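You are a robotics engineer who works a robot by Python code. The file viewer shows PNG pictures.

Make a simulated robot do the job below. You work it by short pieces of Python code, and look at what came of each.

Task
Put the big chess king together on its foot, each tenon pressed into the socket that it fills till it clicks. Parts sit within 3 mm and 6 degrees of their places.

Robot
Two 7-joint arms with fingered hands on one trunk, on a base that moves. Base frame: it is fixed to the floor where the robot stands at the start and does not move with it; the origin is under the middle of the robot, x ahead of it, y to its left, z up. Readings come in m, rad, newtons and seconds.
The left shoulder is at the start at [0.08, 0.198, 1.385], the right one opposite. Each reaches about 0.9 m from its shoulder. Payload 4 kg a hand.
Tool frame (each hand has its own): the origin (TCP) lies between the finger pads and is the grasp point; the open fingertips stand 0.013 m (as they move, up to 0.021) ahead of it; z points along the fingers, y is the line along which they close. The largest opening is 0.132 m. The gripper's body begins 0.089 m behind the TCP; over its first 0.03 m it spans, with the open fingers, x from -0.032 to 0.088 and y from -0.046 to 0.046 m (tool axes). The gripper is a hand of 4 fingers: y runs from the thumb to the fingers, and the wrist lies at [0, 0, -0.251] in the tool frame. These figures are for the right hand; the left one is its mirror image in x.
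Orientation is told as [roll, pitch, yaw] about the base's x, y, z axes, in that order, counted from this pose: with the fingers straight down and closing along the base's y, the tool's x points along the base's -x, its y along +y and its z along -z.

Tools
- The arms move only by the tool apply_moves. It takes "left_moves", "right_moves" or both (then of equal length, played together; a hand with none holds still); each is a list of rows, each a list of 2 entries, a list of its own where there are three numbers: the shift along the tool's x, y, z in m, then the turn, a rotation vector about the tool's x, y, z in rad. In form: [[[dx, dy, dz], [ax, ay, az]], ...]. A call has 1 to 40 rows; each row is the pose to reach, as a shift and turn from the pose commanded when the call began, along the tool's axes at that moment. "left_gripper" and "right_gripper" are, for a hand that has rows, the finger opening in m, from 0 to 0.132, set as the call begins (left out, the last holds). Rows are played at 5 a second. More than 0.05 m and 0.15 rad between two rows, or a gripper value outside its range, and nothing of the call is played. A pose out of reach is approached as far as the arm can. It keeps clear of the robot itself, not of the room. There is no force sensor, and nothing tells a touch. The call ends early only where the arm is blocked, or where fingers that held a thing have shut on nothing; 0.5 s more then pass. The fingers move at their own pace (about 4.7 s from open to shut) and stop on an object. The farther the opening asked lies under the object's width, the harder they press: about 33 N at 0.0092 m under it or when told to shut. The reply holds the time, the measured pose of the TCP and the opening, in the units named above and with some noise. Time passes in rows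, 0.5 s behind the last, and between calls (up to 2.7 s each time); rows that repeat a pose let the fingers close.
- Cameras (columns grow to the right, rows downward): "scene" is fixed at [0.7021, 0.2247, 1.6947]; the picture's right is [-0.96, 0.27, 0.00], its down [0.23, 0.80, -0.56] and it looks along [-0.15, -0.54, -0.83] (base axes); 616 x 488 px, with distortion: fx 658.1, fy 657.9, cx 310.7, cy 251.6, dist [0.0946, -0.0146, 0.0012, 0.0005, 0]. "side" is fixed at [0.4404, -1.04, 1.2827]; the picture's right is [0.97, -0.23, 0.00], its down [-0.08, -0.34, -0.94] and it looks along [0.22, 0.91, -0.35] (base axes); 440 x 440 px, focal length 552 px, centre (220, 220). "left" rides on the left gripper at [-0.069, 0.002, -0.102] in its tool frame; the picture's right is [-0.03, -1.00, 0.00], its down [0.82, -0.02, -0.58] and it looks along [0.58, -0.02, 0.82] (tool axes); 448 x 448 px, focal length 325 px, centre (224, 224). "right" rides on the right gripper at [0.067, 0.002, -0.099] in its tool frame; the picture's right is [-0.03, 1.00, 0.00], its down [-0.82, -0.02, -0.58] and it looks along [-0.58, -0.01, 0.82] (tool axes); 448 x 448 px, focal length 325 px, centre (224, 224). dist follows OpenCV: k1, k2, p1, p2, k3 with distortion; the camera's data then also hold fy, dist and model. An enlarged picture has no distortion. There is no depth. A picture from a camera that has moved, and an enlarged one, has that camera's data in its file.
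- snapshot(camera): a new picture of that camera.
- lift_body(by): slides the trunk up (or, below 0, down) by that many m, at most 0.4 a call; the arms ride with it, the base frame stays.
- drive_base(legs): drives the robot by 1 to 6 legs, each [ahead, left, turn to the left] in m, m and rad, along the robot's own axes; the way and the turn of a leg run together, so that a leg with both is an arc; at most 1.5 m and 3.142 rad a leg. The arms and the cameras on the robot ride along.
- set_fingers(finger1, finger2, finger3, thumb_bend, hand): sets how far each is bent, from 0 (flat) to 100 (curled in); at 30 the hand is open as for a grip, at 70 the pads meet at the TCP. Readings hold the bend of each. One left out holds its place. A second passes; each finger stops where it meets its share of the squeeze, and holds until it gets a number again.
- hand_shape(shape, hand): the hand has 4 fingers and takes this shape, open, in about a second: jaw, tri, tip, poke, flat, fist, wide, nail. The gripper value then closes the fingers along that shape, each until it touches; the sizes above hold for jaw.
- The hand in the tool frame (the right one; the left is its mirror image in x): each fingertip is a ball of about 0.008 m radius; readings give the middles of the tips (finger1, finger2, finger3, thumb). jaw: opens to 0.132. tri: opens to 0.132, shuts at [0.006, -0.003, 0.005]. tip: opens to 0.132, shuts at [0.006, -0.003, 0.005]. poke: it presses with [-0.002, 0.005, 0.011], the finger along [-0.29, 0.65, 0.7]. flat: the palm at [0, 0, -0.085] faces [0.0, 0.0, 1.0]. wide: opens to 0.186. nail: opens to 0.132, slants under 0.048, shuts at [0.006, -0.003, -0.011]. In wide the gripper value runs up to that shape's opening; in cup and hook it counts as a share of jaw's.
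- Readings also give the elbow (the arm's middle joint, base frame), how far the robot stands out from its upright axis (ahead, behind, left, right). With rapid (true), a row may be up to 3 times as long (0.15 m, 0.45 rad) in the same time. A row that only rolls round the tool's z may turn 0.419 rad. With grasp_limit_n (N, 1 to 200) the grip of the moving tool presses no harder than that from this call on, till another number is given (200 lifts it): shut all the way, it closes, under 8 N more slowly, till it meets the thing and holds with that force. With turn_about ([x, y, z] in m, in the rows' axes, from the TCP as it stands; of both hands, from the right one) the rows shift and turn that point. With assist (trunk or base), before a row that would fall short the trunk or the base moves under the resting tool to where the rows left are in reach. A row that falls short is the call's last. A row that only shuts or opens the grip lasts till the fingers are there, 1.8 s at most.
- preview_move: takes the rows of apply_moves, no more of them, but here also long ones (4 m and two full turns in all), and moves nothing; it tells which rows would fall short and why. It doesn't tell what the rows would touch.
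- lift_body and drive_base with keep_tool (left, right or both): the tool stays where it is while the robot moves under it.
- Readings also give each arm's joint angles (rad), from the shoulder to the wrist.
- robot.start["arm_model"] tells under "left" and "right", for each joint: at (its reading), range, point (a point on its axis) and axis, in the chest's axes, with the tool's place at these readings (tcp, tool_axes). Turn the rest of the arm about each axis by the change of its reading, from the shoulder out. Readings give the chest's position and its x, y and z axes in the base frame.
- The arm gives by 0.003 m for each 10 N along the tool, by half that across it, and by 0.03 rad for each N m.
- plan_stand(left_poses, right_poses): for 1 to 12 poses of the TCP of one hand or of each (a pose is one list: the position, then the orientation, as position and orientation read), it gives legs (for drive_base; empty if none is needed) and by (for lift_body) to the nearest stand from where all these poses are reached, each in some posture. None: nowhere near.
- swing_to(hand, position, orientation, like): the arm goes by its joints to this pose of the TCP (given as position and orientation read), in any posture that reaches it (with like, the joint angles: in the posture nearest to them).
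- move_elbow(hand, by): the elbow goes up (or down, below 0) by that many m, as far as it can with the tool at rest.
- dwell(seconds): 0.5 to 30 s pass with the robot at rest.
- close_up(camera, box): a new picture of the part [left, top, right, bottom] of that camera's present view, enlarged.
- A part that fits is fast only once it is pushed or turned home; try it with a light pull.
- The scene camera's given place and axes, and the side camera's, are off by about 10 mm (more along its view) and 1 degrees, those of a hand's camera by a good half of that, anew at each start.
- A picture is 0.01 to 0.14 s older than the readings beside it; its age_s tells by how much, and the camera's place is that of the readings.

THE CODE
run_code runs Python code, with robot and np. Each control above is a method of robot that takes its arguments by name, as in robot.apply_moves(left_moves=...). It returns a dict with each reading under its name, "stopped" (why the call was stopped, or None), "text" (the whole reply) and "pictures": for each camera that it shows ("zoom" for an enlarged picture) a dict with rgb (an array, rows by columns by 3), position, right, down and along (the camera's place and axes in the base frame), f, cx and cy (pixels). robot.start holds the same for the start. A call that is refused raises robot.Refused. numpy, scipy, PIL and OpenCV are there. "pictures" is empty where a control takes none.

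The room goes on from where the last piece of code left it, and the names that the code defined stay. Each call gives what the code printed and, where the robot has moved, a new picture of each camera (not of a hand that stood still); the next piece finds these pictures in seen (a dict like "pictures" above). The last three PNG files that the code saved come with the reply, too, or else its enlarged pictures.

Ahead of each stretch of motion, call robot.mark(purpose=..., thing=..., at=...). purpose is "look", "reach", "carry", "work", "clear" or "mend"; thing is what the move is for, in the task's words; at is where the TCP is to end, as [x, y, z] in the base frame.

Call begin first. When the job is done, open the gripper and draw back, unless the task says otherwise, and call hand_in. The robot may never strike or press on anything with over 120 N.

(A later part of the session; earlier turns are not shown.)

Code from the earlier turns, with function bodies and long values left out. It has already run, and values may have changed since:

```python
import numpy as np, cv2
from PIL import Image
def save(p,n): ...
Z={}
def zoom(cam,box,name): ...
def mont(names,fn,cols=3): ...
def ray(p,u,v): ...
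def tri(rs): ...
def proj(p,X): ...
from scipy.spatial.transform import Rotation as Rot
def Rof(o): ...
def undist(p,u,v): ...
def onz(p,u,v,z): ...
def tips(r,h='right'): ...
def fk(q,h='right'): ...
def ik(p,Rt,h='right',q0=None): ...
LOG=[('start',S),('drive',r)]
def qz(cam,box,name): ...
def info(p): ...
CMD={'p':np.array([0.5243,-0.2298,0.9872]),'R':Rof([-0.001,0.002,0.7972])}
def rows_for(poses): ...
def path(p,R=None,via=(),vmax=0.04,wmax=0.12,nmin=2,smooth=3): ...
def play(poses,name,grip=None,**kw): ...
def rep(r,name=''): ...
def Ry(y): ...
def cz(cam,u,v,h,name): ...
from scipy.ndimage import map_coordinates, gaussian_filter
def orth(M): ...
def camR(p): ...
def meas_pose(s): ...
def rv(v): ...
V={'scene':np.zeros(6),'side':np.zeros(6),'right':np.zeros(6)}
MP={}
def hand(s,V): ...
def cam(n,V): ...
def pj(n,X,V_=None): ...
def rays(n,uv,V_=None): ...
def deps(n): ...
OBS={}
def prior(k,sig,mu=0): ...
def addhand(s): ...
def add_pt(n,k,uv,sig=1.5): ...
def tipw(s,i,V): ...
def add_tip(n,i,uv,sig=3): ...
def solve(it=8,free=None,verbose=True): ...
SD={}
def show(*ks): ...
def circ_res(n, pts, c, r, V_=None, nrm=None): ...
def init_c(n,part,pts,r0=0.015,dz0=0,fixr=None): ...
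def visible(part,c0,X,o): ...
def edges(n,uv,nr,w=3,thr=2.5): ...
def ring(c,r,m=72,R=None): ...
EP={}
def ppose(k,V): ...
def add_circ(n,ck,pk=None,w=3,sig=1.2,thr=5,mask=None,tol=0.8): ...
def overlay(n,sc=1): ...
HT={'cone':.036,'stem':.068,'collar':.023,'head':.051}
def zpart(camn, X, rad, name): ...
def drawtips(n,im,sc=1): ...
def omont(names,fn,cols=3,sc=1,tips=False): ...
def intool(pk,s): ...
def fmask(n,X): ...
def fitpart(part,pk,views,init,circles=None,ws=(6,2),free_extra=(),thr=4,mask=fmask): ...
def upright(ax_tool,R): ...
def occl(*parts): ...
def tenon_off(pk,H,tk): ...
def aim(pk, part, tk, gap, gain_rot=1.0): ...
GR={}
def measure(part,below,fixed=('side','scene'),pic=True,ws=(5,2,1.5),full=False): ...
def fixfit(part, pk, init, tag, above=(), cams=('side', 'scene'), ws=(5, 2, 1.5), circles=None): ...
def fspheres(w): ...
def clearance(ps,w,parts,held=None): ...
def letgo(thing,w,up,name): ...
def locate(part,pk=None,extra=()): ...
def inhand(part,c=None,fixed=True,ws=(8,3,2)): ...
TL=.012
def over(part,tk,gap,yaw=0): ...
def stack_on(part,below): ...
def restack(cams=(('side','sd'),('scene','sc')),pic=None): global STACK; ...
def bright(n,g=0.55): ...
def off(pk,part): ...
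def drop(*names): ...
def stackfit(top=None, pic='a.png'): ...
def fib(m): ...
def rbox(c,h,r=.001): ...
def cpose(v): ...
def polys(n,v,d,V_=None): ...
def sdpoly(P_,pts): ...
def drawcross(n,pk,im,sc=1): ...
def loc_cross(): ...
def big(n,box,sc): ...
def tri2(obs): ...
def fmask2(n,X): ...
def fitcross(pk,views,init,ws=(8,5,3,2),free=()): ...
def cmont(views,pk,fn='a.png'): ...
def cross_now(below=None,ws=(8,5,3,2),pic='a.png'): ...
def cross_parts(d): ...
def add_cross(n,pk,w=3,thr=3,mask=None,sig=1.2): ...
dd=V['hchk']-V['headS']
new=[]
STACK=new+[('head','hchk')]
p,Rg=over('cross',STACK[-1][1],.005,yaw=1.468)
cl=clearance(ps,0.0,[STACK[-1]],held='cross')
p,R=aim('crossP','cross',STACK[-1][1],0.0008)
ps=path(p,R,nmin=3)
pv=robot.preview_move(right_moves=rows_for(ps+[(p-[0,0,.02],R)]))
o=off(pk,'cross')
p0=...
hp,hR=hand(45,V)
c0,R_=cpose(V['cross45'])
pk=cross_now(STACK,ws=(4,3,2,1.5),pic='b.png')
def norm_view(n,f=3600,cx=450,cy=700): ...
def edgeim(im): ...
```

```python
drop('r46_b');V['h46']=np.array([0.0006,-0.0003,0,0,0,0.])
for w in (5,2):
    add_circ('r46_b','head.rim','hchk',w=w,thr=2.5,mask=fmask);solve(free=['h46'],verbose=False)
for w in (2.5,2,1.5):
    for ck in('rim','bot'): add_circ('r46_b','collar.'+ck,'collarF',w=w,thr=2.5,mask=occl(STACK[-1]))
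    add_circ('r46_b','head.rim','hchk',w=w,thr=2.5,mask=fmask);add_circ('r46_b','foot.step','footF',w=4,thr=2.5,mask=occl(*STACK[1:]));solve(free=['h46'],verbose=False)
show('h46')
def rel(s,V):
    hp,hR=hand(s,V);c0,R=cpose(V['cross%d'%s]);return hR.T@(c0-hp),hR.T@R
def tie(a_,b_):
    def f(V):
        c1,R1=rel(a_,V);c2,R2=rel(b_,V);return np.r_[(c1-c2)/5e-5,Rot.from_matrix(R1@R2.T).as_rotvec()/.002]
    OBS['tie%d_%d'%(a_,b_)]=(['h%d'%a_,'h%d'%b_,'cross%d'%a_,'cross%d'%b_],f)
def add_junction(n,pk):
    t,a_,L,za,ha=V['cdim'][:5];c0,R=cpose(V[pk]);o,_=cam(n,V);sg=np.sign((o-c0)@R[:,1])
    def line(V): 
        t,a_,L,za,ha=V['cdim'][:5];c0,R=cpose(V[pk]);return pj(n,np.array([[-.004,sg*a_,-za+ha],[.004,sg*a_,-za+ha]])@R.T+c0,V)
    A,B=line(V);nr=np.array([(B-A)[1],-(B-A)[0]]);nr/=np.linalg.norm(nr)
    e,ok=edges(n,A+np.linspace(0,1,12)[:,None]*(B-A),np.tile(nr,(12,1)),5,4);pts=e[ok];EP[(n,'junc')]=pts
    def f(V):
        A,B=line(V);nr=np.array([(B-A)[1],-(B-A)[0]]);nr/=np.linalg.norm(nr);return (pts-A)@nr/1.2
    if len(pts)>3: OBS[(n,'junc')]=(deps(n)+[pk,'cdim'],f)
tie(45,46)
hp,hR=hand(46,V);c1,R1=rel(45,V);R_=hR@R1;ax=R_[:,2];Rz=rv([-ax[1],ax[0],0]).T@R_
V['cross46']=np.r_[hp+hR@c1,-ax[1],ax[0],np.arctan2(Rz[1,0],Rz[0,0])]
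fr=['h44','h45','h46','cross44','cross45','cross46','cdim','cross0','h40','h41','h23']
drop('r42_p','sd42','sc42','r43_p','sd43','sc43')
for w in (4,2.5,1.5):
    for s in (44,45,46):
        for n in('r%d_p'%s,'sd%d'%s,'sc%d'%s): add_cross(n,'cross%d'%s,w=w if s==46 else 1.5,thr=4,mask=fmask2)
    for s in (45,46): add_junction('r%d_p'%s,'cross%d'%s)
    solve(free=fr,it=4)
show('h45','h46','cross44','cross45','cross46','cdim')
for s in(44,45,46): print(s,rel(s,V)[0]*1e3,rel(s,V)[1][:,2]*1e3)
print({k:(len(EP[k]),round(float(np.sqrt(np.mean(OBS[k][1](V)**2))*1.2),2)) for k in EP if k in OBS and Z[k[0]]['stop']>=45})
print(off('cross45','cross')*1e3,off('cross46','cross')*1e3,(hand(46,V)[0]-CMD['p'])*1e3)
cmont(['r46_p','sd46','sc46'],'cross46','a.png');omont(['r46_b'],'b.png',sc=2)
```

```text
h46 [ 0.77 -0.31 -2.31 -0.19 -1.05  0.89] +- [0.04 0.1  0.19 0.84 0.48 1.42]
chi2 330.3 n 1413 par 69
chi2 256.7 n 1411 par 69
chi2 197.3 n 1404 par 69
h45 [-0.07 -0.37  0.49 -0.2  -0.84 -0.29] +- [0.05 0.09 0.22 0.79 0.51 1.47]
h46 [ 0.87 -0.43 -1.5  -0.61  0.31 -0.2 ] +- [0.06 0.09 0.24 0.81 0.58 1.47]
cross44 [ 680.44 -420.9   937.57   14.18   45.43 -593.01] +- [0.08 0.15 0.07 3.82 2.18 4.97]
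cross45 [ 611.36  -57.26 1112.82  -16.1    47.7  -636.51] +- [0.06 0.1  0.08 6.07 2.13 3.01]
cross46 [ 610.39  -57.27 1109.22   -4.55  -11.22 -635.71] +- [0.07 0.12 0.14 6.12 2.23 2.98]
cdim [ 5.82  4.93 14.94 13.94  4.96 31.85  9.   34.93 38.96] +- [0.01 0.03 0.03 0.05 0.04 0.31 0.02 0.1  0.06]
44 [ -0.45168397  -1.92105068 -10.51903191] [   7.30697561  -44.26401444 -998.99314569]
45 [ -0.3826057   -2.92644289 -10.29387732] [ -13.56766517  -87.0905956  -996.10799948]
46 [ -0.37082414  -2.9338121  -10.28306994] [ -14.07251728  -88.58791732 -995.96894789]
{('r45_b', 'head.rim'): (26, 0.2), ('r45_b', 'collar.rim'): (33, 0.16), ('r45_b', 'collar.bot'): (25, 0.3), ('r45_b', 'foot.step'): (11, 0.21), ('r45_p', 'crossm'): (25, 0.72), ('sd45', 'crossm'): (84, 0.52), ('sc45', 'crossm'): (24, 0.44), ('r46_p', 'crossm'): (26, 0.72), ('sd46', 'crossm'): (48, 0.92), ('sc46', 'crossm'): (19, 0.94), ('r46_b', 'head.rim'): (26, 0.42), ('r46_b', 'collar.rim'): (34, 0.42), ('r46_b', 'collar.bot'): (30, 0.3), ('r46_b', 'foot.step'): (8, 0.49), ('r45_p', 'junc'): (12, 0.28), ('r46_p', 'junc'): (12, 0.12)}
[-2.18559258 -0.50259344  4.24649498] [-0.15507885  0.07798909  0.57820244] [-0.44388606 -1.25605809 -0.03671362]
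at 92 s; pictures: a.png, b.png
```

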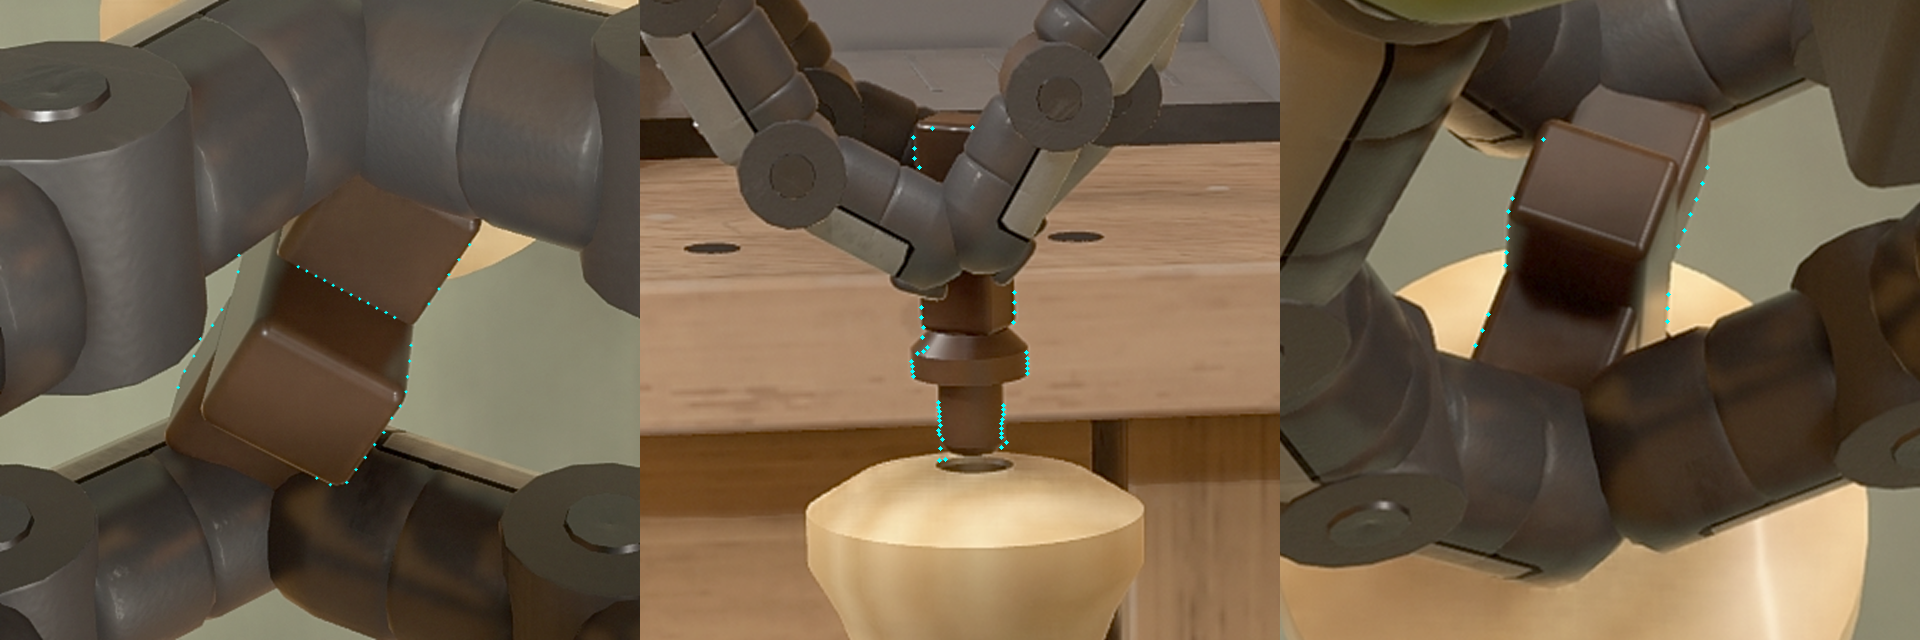

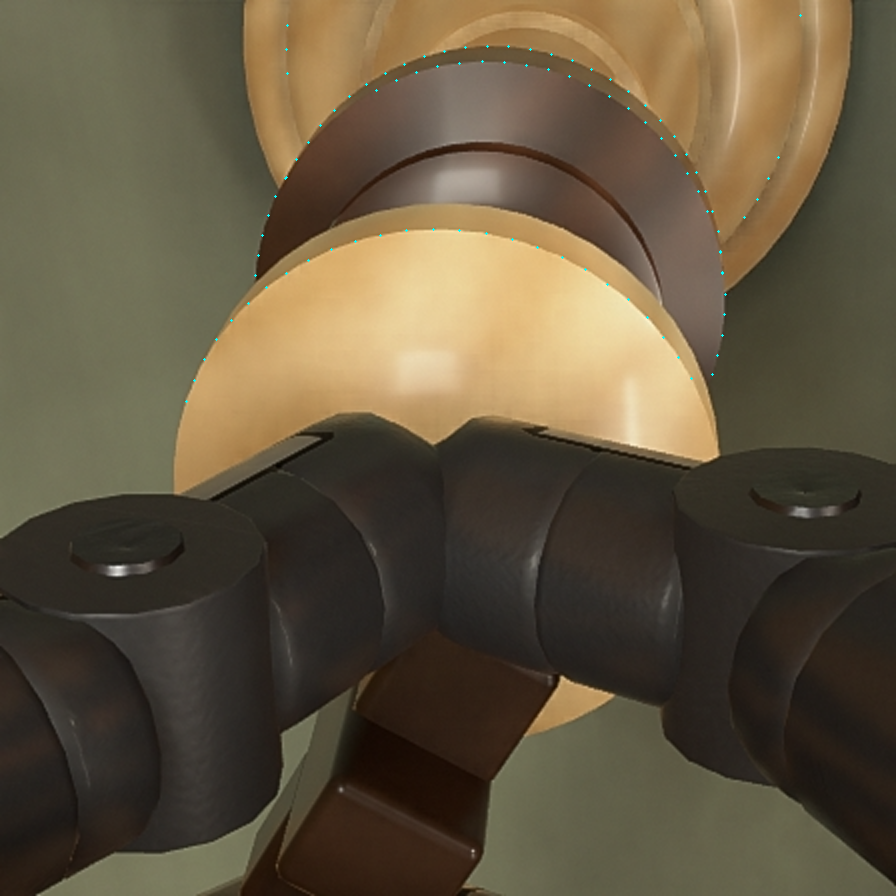

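```python
for n in('r45_b','r46_b','r45_p','r46_p'): print(n,Z[n]['f'],Z[n]['cx'],Z[n]['cy'],Z[n]['age_s'])
sav={k:OBS[k] for k in OBS if (not isinstance(k,str) and k[0] in('r46_p','sd46','sc46','r46_b')) or k=='tie45_46'}
for k in sav: del OBS[k]
for box in([160,8,310,158],[176,70,286,180],[150,10,320,180]):
    qz('right',box,'r46_c');V['h46']=np.array([0.0007,-0.0003,-0.001,0,0,0.])
    for w in (5,3,2):
        add_circ('r46_c','head.rim','hchk',w=w,thr=2.5,mask=fmask);solve(free=['h46'],verbose=False)
    print(box,Z['r46_c']['f'],'head only',(V['h46']*1e3).round(2),(SD['h46']*1e3).round(2))
    for w in (2.5,2,1.5):
        for ck in('rim','bot','up'): add_circ('r46_c','collar.'+ck,'collarF',w=w if ck!='up' else 1.5,thr=2.5,mask=occl(STACK[-1]))
        add_circ('r46_c','head.rim','hchk',w=w,thr=2.5,mask=fmask);add_circ('r46_c','foot.step','footF',w=4,thr=2.5,mask=occl(*STACK[1:]));solve(free=['h46'],verbose=False)
    show('h46');print({k[1]:(len(EP[k]),round(float(np.sqrt(np.mean(OBS[k][1](V)**2))*1.2),2)) for k in EP if k[0]=='r46_c'})
    omont(['r46_c'],'b.png',sc=2);drop('r46_c')
print(MP[46][0],MP[45][0])
```

```text
r45_b 944.8 225.0 446.8 0.036
r46_b 933.9 213.2 447.1 0.015
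r45_p 1295.4 240.9 302.9 0.036
r46_p 1291.9 244.5 305.3 0.015
[160, 8, 310, 158] 970.7 head only [ 0.71 -0.71 -0.17 -0.1  -0.1  -0.01] [0.12 0.17 0.63 1.49 1.49 1.5 ]
h46 [ 0.71 -0.73 -0.23  0.18 -0.46 -0.01] +- [0.08 0.12 0.36 0.56 0.55 1.5 ]
{'head.rim': (27, 0.17), 'collar.rim': (34, 0.19), 'collar.bot': (29, 0.25), 'collar.up': (25, 0.14), 'foot.step': (37, 0.18)}
[176, 70, 286, 180] 1323.6 head only [ 0.7  -0.74 -0.11 -0.12 -0.1  -0.01] [0.11 0.16 0.56 1.49 1.49 1.5 ]
h46 [ 0.7  -0.72 -0.18 -0.04 -0.35 -0.01] +- [0.09 0.11 0.33 0.74 0.85 1.5 ]
{'head.rim': (26, 0.16), 'collar.rim': (38, 0.21), 'collar.bot': (26, 0.18), 'collar.up': (25, 0.12)}
[150, 10, 320, 180] 856.5 head only [ 0.7  -0.7  -0.17 -0.1  -0.11 -0.01] [0.13 0.18 0.65 1.49 1.49 1.5 ]
h46 [ 0.71 -0.73 -0.25  0.35 -0.46 -0.01] +- [0.09 0.13 0.4  0.62 0.6  1.5 ]
{'head.rim': (27, 0.16), 'collar.rim': (34, 0.18), 'collar.bot': (28, 0.27), 'collar.up': (24, 0.14), 'foot.step': (37, 0.24)}
[ 0.60761257 -0.05690586  1.100192  ] [ 0.60889464 -0.0570954   1.10193188]
at 92 s; pictures: b.png
```

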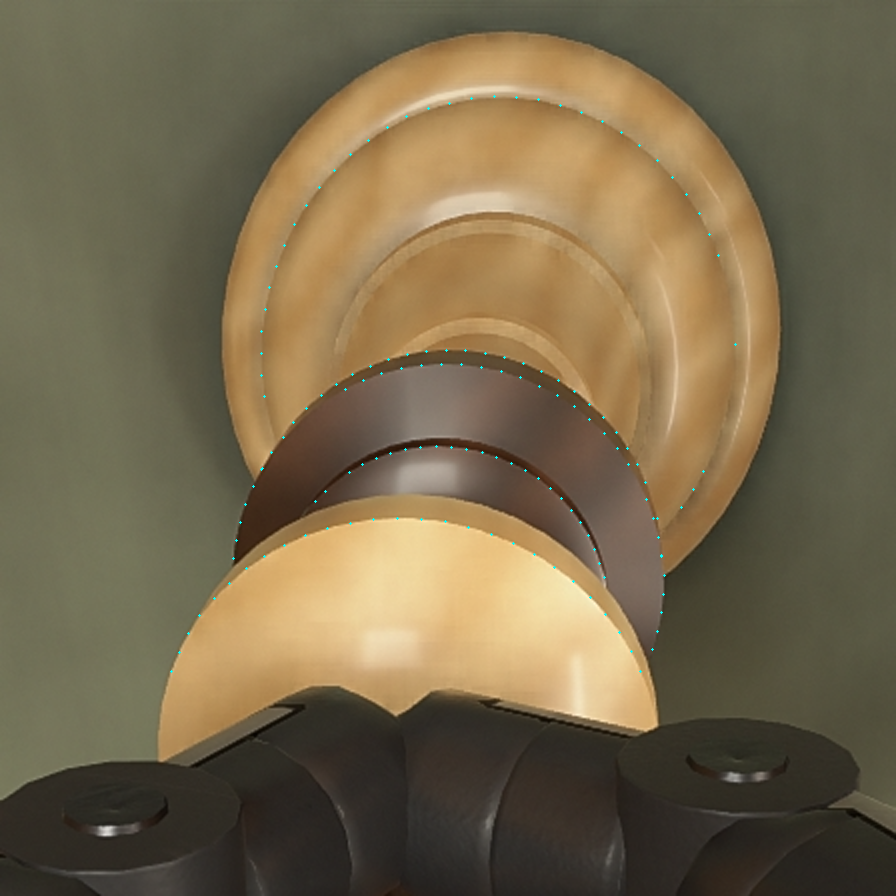

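```python
def cz(cam,u,v,h,name):
    W,H={'scene':(616,488),'side':(440,440),'right':(448,448),'left':(448,448)}[cam]
    h=int(np.ceil(h));hw=int(round(h*W/H))
    u=int(round(min(max(u,hw),W-hw)));v=int(round(min(max(v,h),H-h)))
    return qz(cam,[u-hw,v-h,u+hw,v+h],name)
def hand_on_stack(s):
    n='r%d_b'%s;drop(n);qz('right',[150,10,320,180],n);addhand(s);MP[s]=meas_pose(s)
    for w in (6,3,2):
        add_circ(n,'head.rim','hchk',w=w,thr=2.5,mask=fmask);solve(free=['h%d'%s],verbose=False)
    for w in (2.5,2,1.5):
        for ck in('rim','bot','up'): add_circ(n,'collar.'+ck,'collarF',w=w if ck!='up' else 1.5,thr=2.5,mask=occl(STACK[-1]))
        add_circ(n,'head.rim','hchk',w=w,thr=2.5,mask=fmask);add_circ(n,'foot.step','footF',w=3,thr=2.5,mask=occl(*STACK[1:]));solve(free=['h%d'%s],verbose=False)
    print({k[1]:(len(EP[k]),round(float(np.sqrt(np.mean(OBS[k][1](V)**2))*1.2),2)) for k in EP if k[0]==n and k in OBS})
def cross_top(ws=(6,4,2,1.5),pic='a.png'):
    s=len(LOG)-1;hand_on_stack(s);pk=cross_now(None,ws=ws,pic=pic)
    print('tenon end - socket mm',(off(pk,'cross')*1e3).round(2),'shoulder gap',round((V[pk][2]-.039-V['hchk'][2])*1e3,2),'| hand-cmd',((hand(s,V)[0]-CMD['p'])*1e3).round(2));return pk
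for k in sav: EP.pop(k,None)
GR['c'],GR['R']=rel(45,V)
pk=cross_top(ws=(4,2,1.5))
tie(45,46);add_junction('r46_p','cross46');solve(free=fr,it=4);show('cross46','h46');print(off('cross46','cross')*1e3,rel(46,V))
```

```text
{'head.rim': (27, 0.16), 'collar.rim': (34, 0.18), 'collar.bot': (28, 0.27), 'collar.up': (24, 0.14), 'foot.step': (38, 0.24)}
cross46 [ 610.16  -57.62 1110.78    4.98  -15.62 -635.95] +- [0.07 0.13 0.07 8.57 2.75 3.71]
h46 [ 0.63 -0.74 -0.11  0.31 -0.89 -0.15] +- [0.05 0.11 0.28 0.59 0.45 1.48]
{'r46_p': (24, 0.68), 'sd46': (81, 0.53), 'sc46': (23, 0.33)}
in tool [ -0.35  -2.97 -10.44] [  -5.2  -86.3 -996.3] twist -30.5
tenon end - socket mm [-0.16  0.22  2.14] shoulder gap 14.14 | hand-cmd [-0.68 -1.57  1.36]
chi2 161.9 n 1492 par 69
cross46 [ 610.1   -57.71 1110.77    5.98  -16.65 -636.5 ] +- [0.06 0.1  0.08 5.96 2.09 3.04]
h46 [ 0.65 -0.72 -0.16  0.17 -0.8  -0.13] +- [0.05 0.09 0.21 0.53 0.44 1.47]
[-0.16138979  0.17188263  2.13305204] (array([-0.00022118, -0.00291785, -0.01048728]), array([[ 0.50955684, -0.86042795, -0.00394514],
       [-0.85747004, -0.50741401, -0.08530041],
       [ 0.07139304,  0.04684825, -0.99634747]]))
at 92 s; pictures: a.png
```

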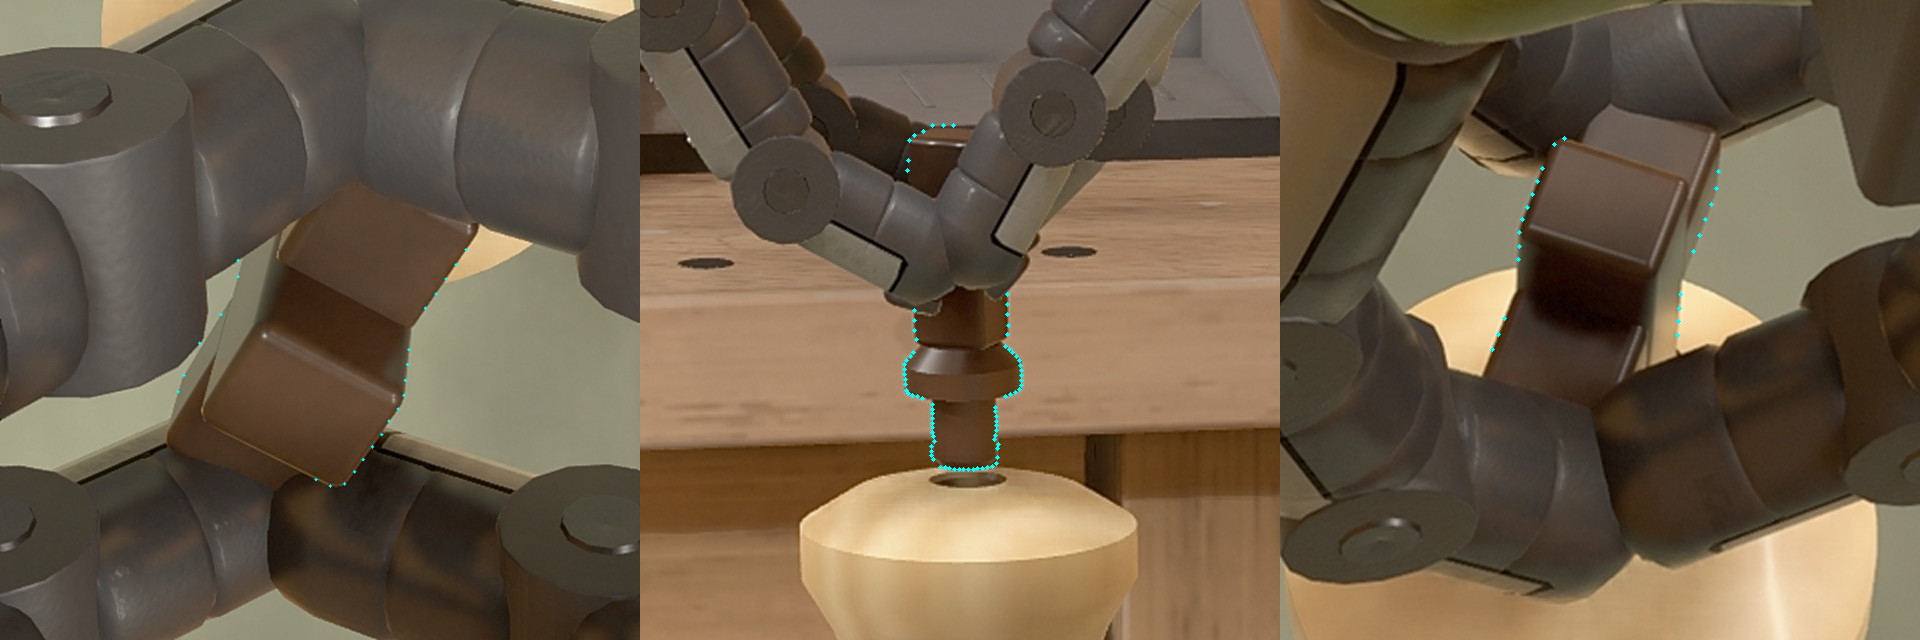

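```python
p1,R=aim('cross46','cross','hchk',0.002,gain_rot=0.8);p1+=[-0.0003,0.0001,0];D=0.014
robot.mark(purpose='work',thing='tenon of the cross into the head',at=(p1-[0,0,D]).tolist())
r=play([(p1-[0,0,D*t],R) for t in (0.03,0.12,0.26,0.45,0.65,0.85,1)],'cross in')
pk=cross_top()
```

```text
47 cross in t 93.2 stopped: None | cmd [ 0.6093 -0.056   1.0846] pos [0.6095, -0.0572, 1.087] diff mm [ 0.2 -1.2  2.4] ori [-0.088, -0.004, 1.469] w 0.0037
   tips [[0.0178, 0.0063, 0.0025], [-0.019, -0.0004, 0.0012], [-0.0181, -0.0092, 0.005], [0.0195, -0.0037, 0.0017]] bend [72.0, 74.0, 70.0, 70.0] q [0.012, -0.079, 1.426, 0.681, 2.019, 2.581, -0.192] chest [0.0714, -0.2923, 1.4054]
    ["right joints allow a turn about the tool's z of: [3.316, -2.967]"]
{'head.rim': (21, 0.22), 'collar.rim': (34, 0.19), 'collar.bot': (28, 0.19), 'collar.up': (28, 0.23), 'foot.step': (37, 0.33)}
cross47 [ 611.52  -57.53 1097.58    1.73   -0.23 -638.13] +- [0.07 0.12 0.08 9.   3.61 3.62]
h47 [-0.6  -0.46 -0.51  1.8  -1.64  0.02] +- [0.05 0.1  0.26 0.55 0.44 1.05]
{'r47_p': (25, 0.64), 'sd47': (47, 0.61), 'sc47': (23, 0.28)}
in tool [ -0.58  -3.06 -10.35] [  -3.9  -90.4 -995.9] twist -30.6
tenon end - socket mm [  0.41   0.14 -11.06] shoulder gap 0.94 | hand-cmd [ 0.04 -1.87  2.37]
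at 93 s; pictures: scene, right, side, a.png
```

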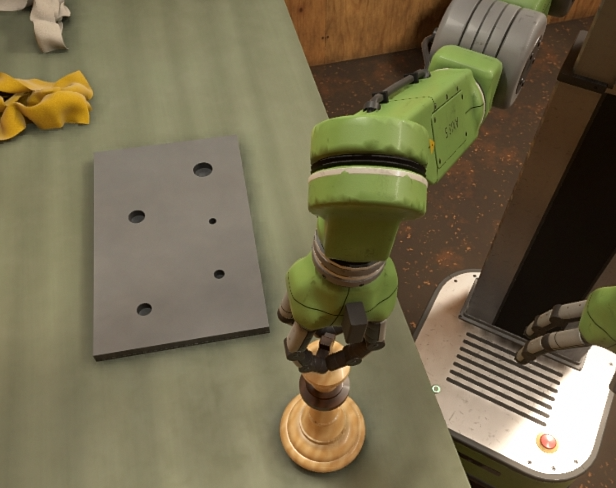

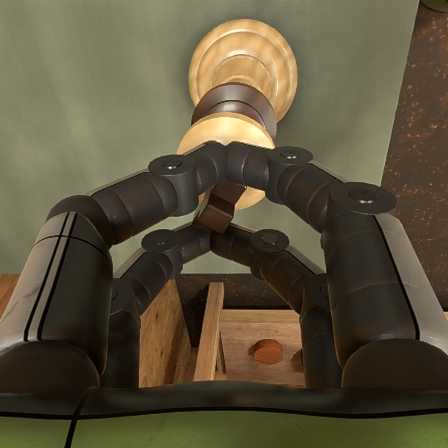

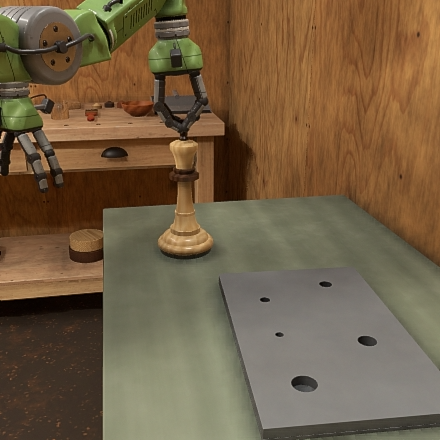

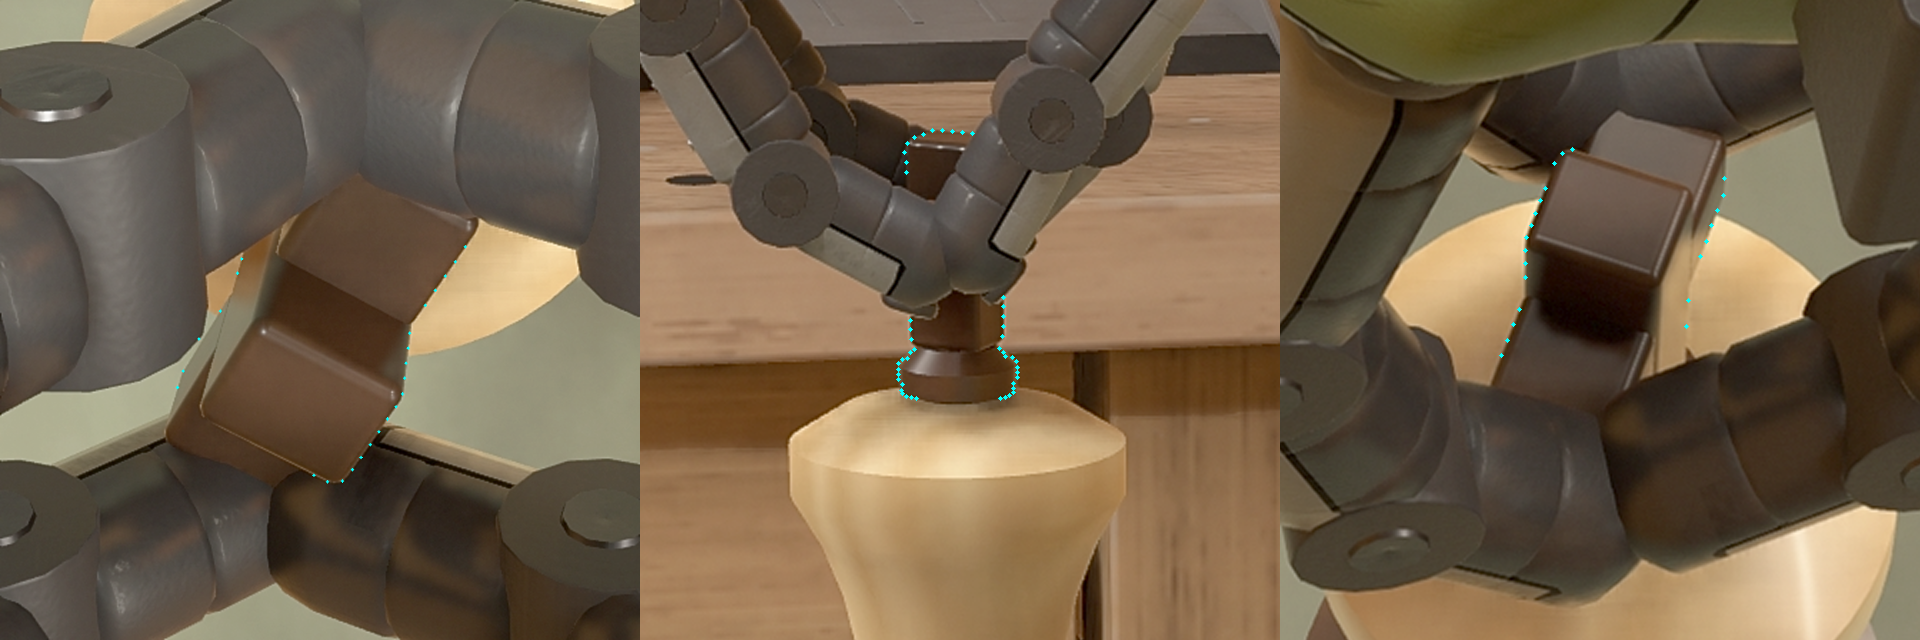

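```python
p0=CMD['p']+[-0.0004,0,0];R=CMD['R']
r=play([(p0-[0,0,z],R) for z in (0.002,0.004,0.0056)],'cross press')
pk=cross_top(pic='b.png')
gap=V[pk][2]-HT['cross']-V['hchk'][2]
if gap<0.00025:
    zn=hand(len(LOG)-1,V)[0][2];p0=CMD['p'].copy();dz=zn+0.001-p0[2]
    robot.mark(purpose='work',thing='light pull on the cross',at=(p0+[0,0,dz]).tolist())
    r=play([(p0+[0.0002*t,0,dz*t],R) for t in (0.42,0.8,1)],'cross pull')
    pk=cross_top()
```

```text
48 cross press t 93.9 stopped: None | cmd [ 0.6089 -0.056   1.079 ] pos [0.6092, -0.0566, 1.0854] diff mm [ 0.3 -0.6  6.4] ori [-0.095, -0.007, 1.469] w 0.0037
   tips [[0.0178, 0.0063, 0.0025], [-0.019, -0.0004, 0.0012], [-0.0181, -0.0092, 0.005], [0.0195, -0.0037, 0.0017]] bend [72.0, 74.0, 70.0, 70.0] q [0.01, -0.075, 1.414, 0.689, 2.026, 2.571, -0.183] chest [0.07, -0.2928, 1.4053]
    ["right joints allow a turn about the tool's z of: [3.316, -2.967]"]
{'collar.rim': (17, 0.87), 'collar.up': (20, 0.72), 'foot.step': (36, 0.38)}
cross48 [ 611.29  -56.54 1097.03  -20.86    6.63 -638.05] +- [0.08 0.14 0.1  9.37 3.91 3.72]
h48 [ 0.51 -0.15  0.02 -1.2   0.49 -0.08] +- [0.06 0.12 0.28 0.65 0.48 1.06]
{'r48_p': (24, 0.59), 'sd48': (35, 0.77), 'sc48': (19, 0.54)}
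in tool [ -0.44  -3.17 -11.36] [ -25.8  -98.2 -994.8] twist -30.6
tenon end - socket mm [ -0.16  -0.02 -11.6 ] shoulder gap 0.39 | hand-cmd [ 0.25 -0.76  6.4 ]
at 94 s; pictures: scene, side, b.png
```

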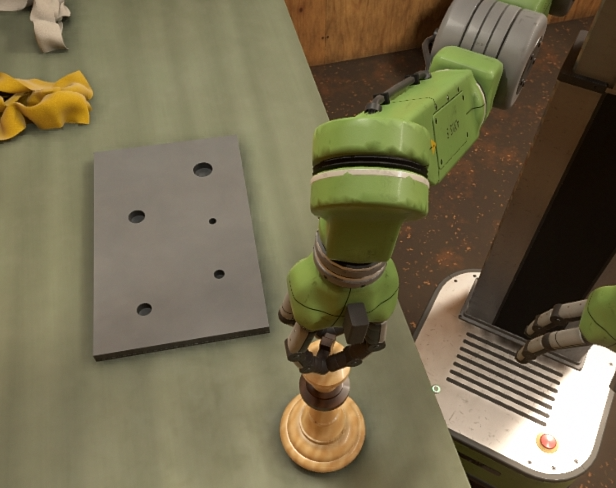

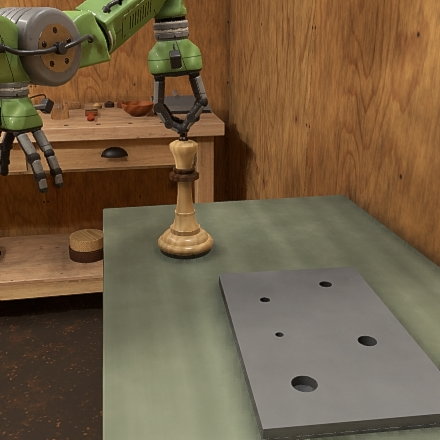

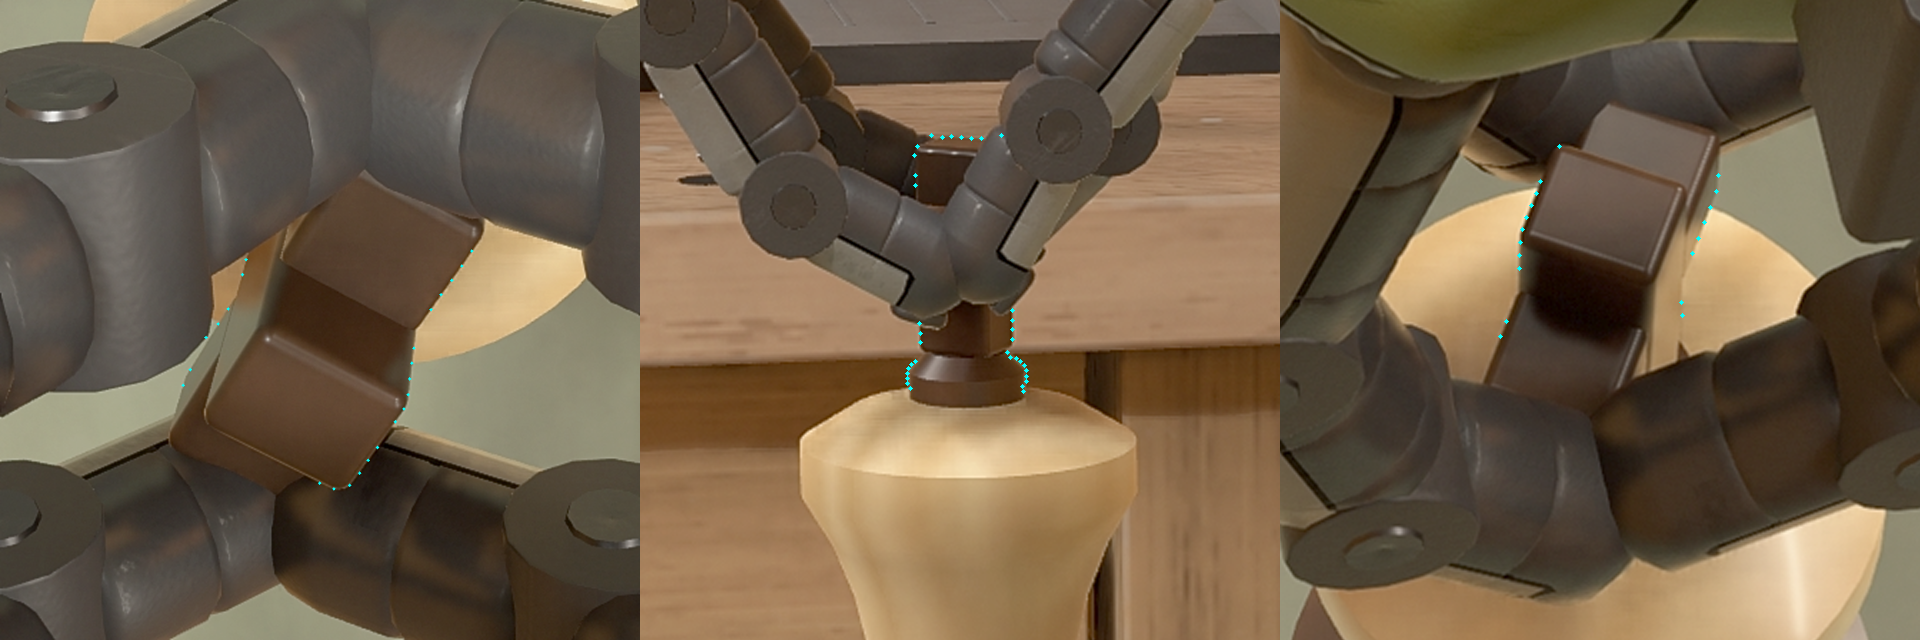

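```python
def front_dz(n,c,r,w=6):
    o,_=cam(n,V);a0=np.arctan2(*(o-c)[[1,0]]);t=a0+np.linspace(-.7,.7,25);X=c+np.c_[r*np.cos(t),r*np.sin(t),0*t];uv=pj(n,X)
    e,ok=edges(n,uv,np.tile([0,1.],(len(t),1)),w,5);k=(pj(n,X+[0,0,.001])-uv)[:,1]
    return np.median(((e-uv)[:,1]/k)[ok]),ok.sum()
def cgap(n):
    a_=front_dz(n,V['hchk'],.009);b_=front_dz(n,V['hchk']+[0,0,V['head.rim'][1]],V['head.rim'][0]);print(n,'base',a_,'rim',b_,'gap mm',round(a_[0]-b_[0],2));return a_[0]-b_[0]
for n in('sd47','sd48'): cgap(n)
qz('side',[146,106,222,182],'sd48b');cgap('sd48b')
Image.fromarray(np.hstack([big('sd47',(150,200,290,330),6),big('sd48',(150,200,290,330),6)])).save('a.png');omont(['r48_b'],'b.png',sc=2)
```

```text
sd47 base (np.float64(0.745652265122362), np.int64(25)) rim (np.float64(0.13393874079034973), np.int64(25)) gap mm 0.61
sd48 base (np.float64(0.19400939950626556), np.int64(25)) rim (np.float64(0.1859859449271974), np.int64(25)) gap mm 0.01
sd48b base (np.float64(0.17896370796144573), np.int64(25)) rim (np.float64(0.1658713045404342), np.int64(25)) gap mm 0.01
at 94 s; pictures: a.png, b.png
```

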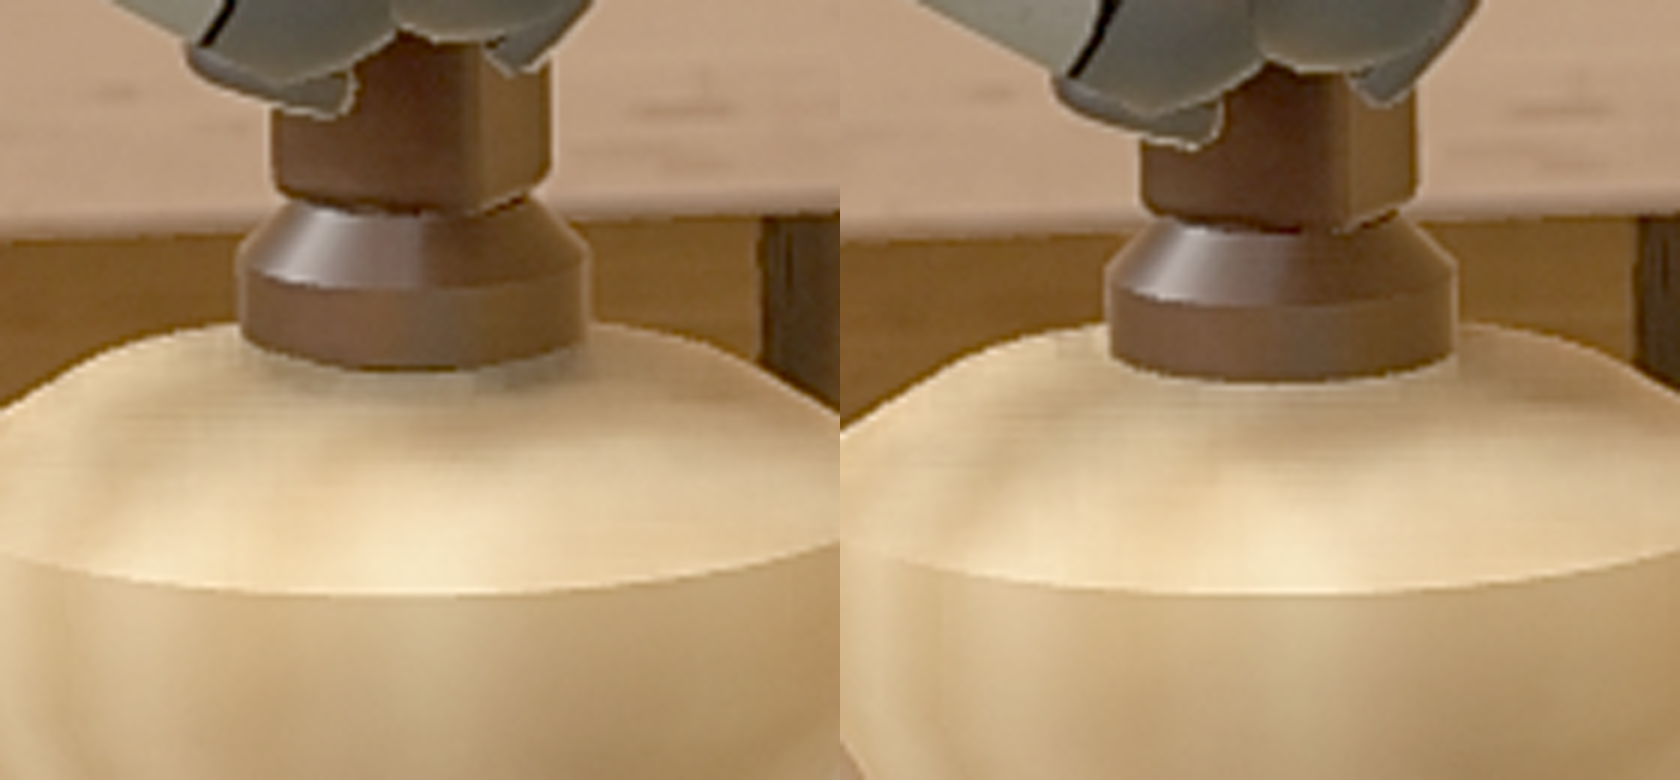

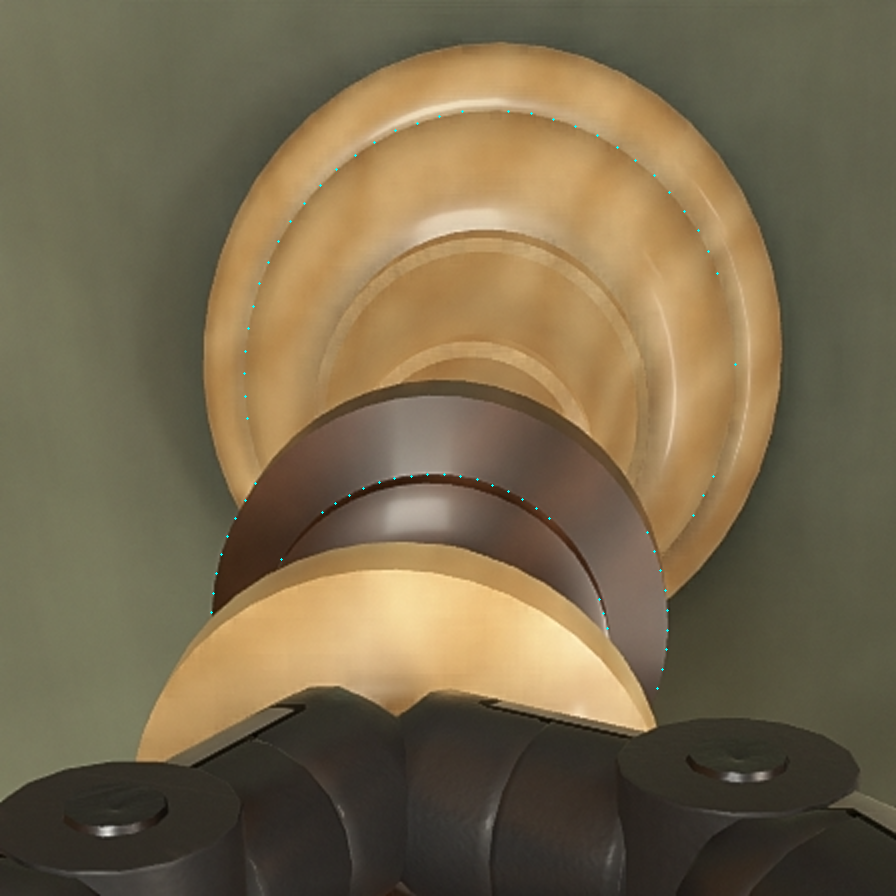

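```python
drop('r48_b','r48_p','sd48','sc48')
p0=CMD['p'].copy();dz=1.0868-p0[2]
robot.mark(purpose='work',thing='light pull on the cross',at=(p0+[0,0,dz]).tolist())
r=play([(p0+[0.0002*t,0,dz*t],R) for t in (0.42,0.8,1)],'cross pull')
qz('side',[146,106,222,182],'sd49b');cgap('sd49b')
qz('right',[150,100,300,250],'r49');print('hand-cmd',(meas_pose(49)[0]-CMD['p'])*1e3)
omont(['sd48b','sd49b','r49'],'a.png')
```

```text
49 cross pull t 94.9 stopped: None | cmd [ 0.6091 -0.056   1.0868] pos [0.6089, -0.0562, 1.0864] diff mm [-0.2 -0.2 -0.4] ori [-0.089, -0.001, 1.47] w 0.0037
   tips [[0.0178, 0.0063, 0.0025], [-0.019, -0.0004, 0.0012], [-0.0181, -0.0092, 0.005], [0.0195, -0.0037, 0.0017]] bend [72.0, 74.0, 70.0, 70.0] q [0.01, -0.073, 1.424, 0.675, 2.016, 2.585, -0.194] chest [0.0731, -0.2919, 1.4042]
    ["right joints allow a turn about the tool's z of: [3.316, -2.967]"]
sd49b base (np.float64(0.30900501034037536), np.int64(25)) rim (np.float64(0.2690665949105517), np.int64(25)) gap mm 0.04
hand-cmd [ 0.86041348 -0.18711088 -0.31367933]
at 95 s; pictures: scene, side, a.png
```

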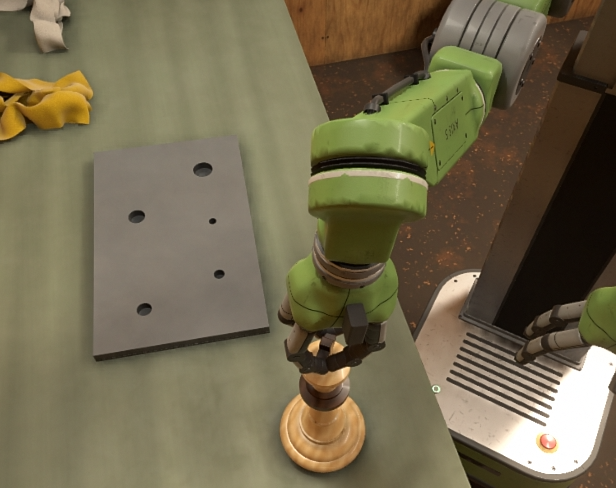

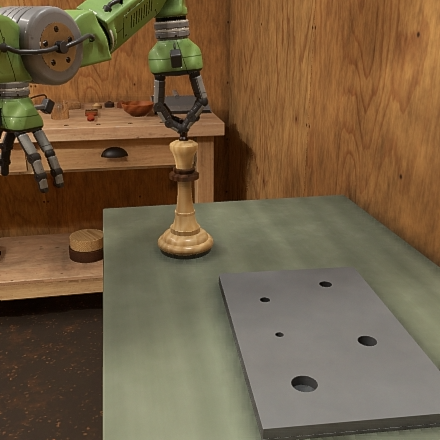

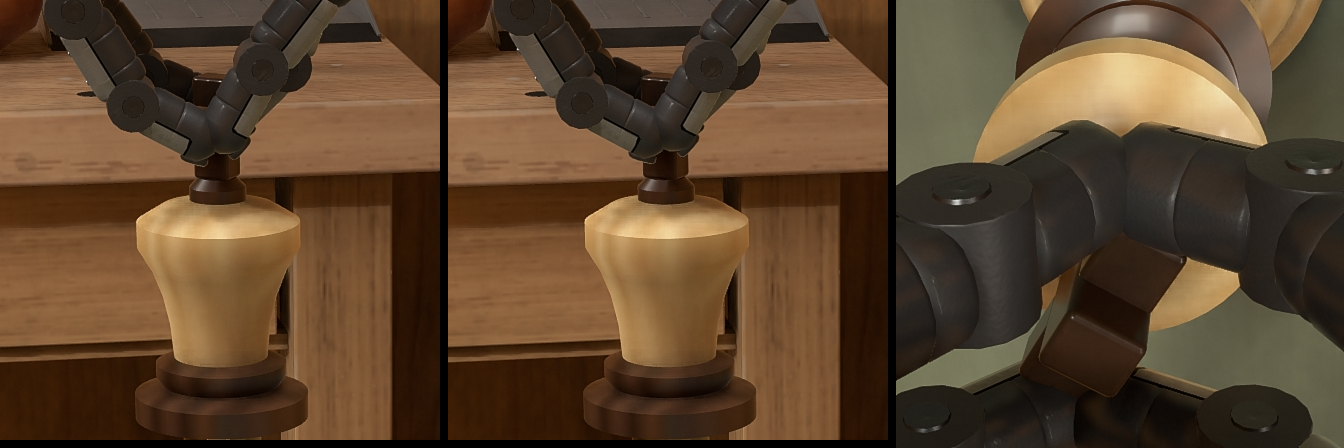

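```python
p0=CMD['p'].copy();tg=np.array([0.675,-0.16,1.15])
V['crossF']=V['hchk']+[0,0,.039]
ps=[(p0-[0,0,.001],CMD['R'])]*4+path(tg,via=[p0+[0,0,.035],p0+[0.003,-0.005,.062]],vmax=0.03)
cl=clearance(ps,0.06,[('cross','crossF'),('head','hchk')])
pv=robot.preview_move(right_moves=rows_for(ps));print(pv['text'])
assert min(min(v) for v in cl.values())>=8 and pv['text'].startswith('every row')
robot.mark(purpose='clear',thing='cross of the chess king',at=tg.tolist())
r=play(ps,'clear',grip=0.07)
s=len(LOG)-1
STACK=STACK[:]
ks=[]
for part,k in STACK:
    vs=fixfit(part,part+'Z',V[k][:3],'z'+part,above=[x for x in STACK[[p_ for p_,_ in STACK].index(part)+1:]]+[('cross','crossF')],ws=(4,2,1.5),circles={'foot':['step'],'cone':['rim','bot'],'stem':['rim','bot'],'collar':['up','rim','bot'],'head':['rim','bot']}[part])
qz('side',[146,106,222,182],'sd50b');cgap('sd50b')
save(qz('side',[105,108,265,268],'fin_sd'),'a.png');save(qz('scene',[222,318,424,478],'fin_sc'),'b.png')
```

```text
cross [14, 14, 14, 14, 14, 15, 20, 32, 35, 36, 44, 57, 70, 77]
head [23, 23, 23, 23, 24, 30, 42, 60, 72, 74, 79, 85, 93, 98]
every row is in reach
right fingertips at the last pose, as now bent (base frame): [[0.668, -0.179, 1.147], [0.677, -0.144, 1.149], [0.686, -0.145, 1.146], [0.677, -0.181, 1.149]]
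50 clear t 98.1 stopped: None | cmd [ 0.675 -0.16   1.15 ] pos [0.6761, -0.162, 1.1507] diff mm [ 1.1 -2.   0.7] ori [-0.089, -0.003, 1.469] w 0.0695
   tips [[0.0186, 0.043, 0.005], [-0.0178, 0.0416, 0.0058], [-0.0182, -0.043, 0.006], [0.019, -0.0425, 0.006]] bend [49.0, 49.0, 49.0, 49.0] q [0.288, -0.052, 1.648, 0.517, 1.881, 2.765, -0.621] chest [0.0731, -0.2929, 1.4023]
    ["right joints allow a turn about the tool's z of: [3.665, -2.443]"]
footZ [611.14 -57.48 879.24  -5.41   1.94] +- [0.06 0.07 0.22 7.09 3.53] {('sd50_zfoot', 'foot.step'): (30, 0.17), ('sc50_zfoot', 'foot.step'): (49, 0.25)}
coneZ [611.2  -57.45 915.38  -0.31   2.4 ] +- [0.1  0.11 0.09 4.88 3.42] {('sd50_zcone', 'cone.rim'): (45, 0.23), ('sd50_zcone', 'cone.bot'): (32, 0.19), ('sc50_zcone', 'cone.rim'): (38, 0.23), ('sc50_zcone', 'cone.bot'): (31, 0.27)}
stemZ [611.39 -57.27 983.46  -4.31   5.02] +- [0.32 0.46 0.1  8.18 5.28] {('sd50_zstem', 'stem.rim'): (41, 0.23), ('sd50_zstem', 'stem.bot'): (32, 0.23), ('sc50_zstem', 'stem.rim'): (37, 0.23), ('sc50_zstem', 'stem.bot'): (13, 0.36)}
collarZ [ 611.14  -57.49 1006.55    0.38    1.03] +- [0.04 0.04 0.05 2.8  2.27] {('sd50_zcollar', 'collar.up'): (43, 0.32), ('sd50_zcollar', 'collar.rim'): (48, 0.21), ('sd50_zcollar', 'collar.bot'): (37, 0.17), ('sc50_zcollar', 'collar.up'): (30, 0.22), ('sc50_zcollar', 'collar.rim'): (45, 0.13), ('sc50_zcollar', 'collar.bot'): (31, 0.18)}
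headZ [ 611.1   -57.53 1057.66    0.09   -0.89] +- [0.05 0.06 0.05 1.99 2.01] {('sd50_zhead', 'head.rim'): (38, 0.16), ('sd50_zhead', 'head.bot'): (38, 0.12), ('sc50_zhead', 'head.rim'): (51, 0.17), ('sc50_zhead', 'head.bot'): (25, 0.09)}
sd50b base (np.float64(0.14473702885026773), np.int64(25)) rim (np.float64(0.0490160429406219), np.int64(25)) gap mm 0.1
at 98 s; pictures: scene, right, side, a.png, b.png
```

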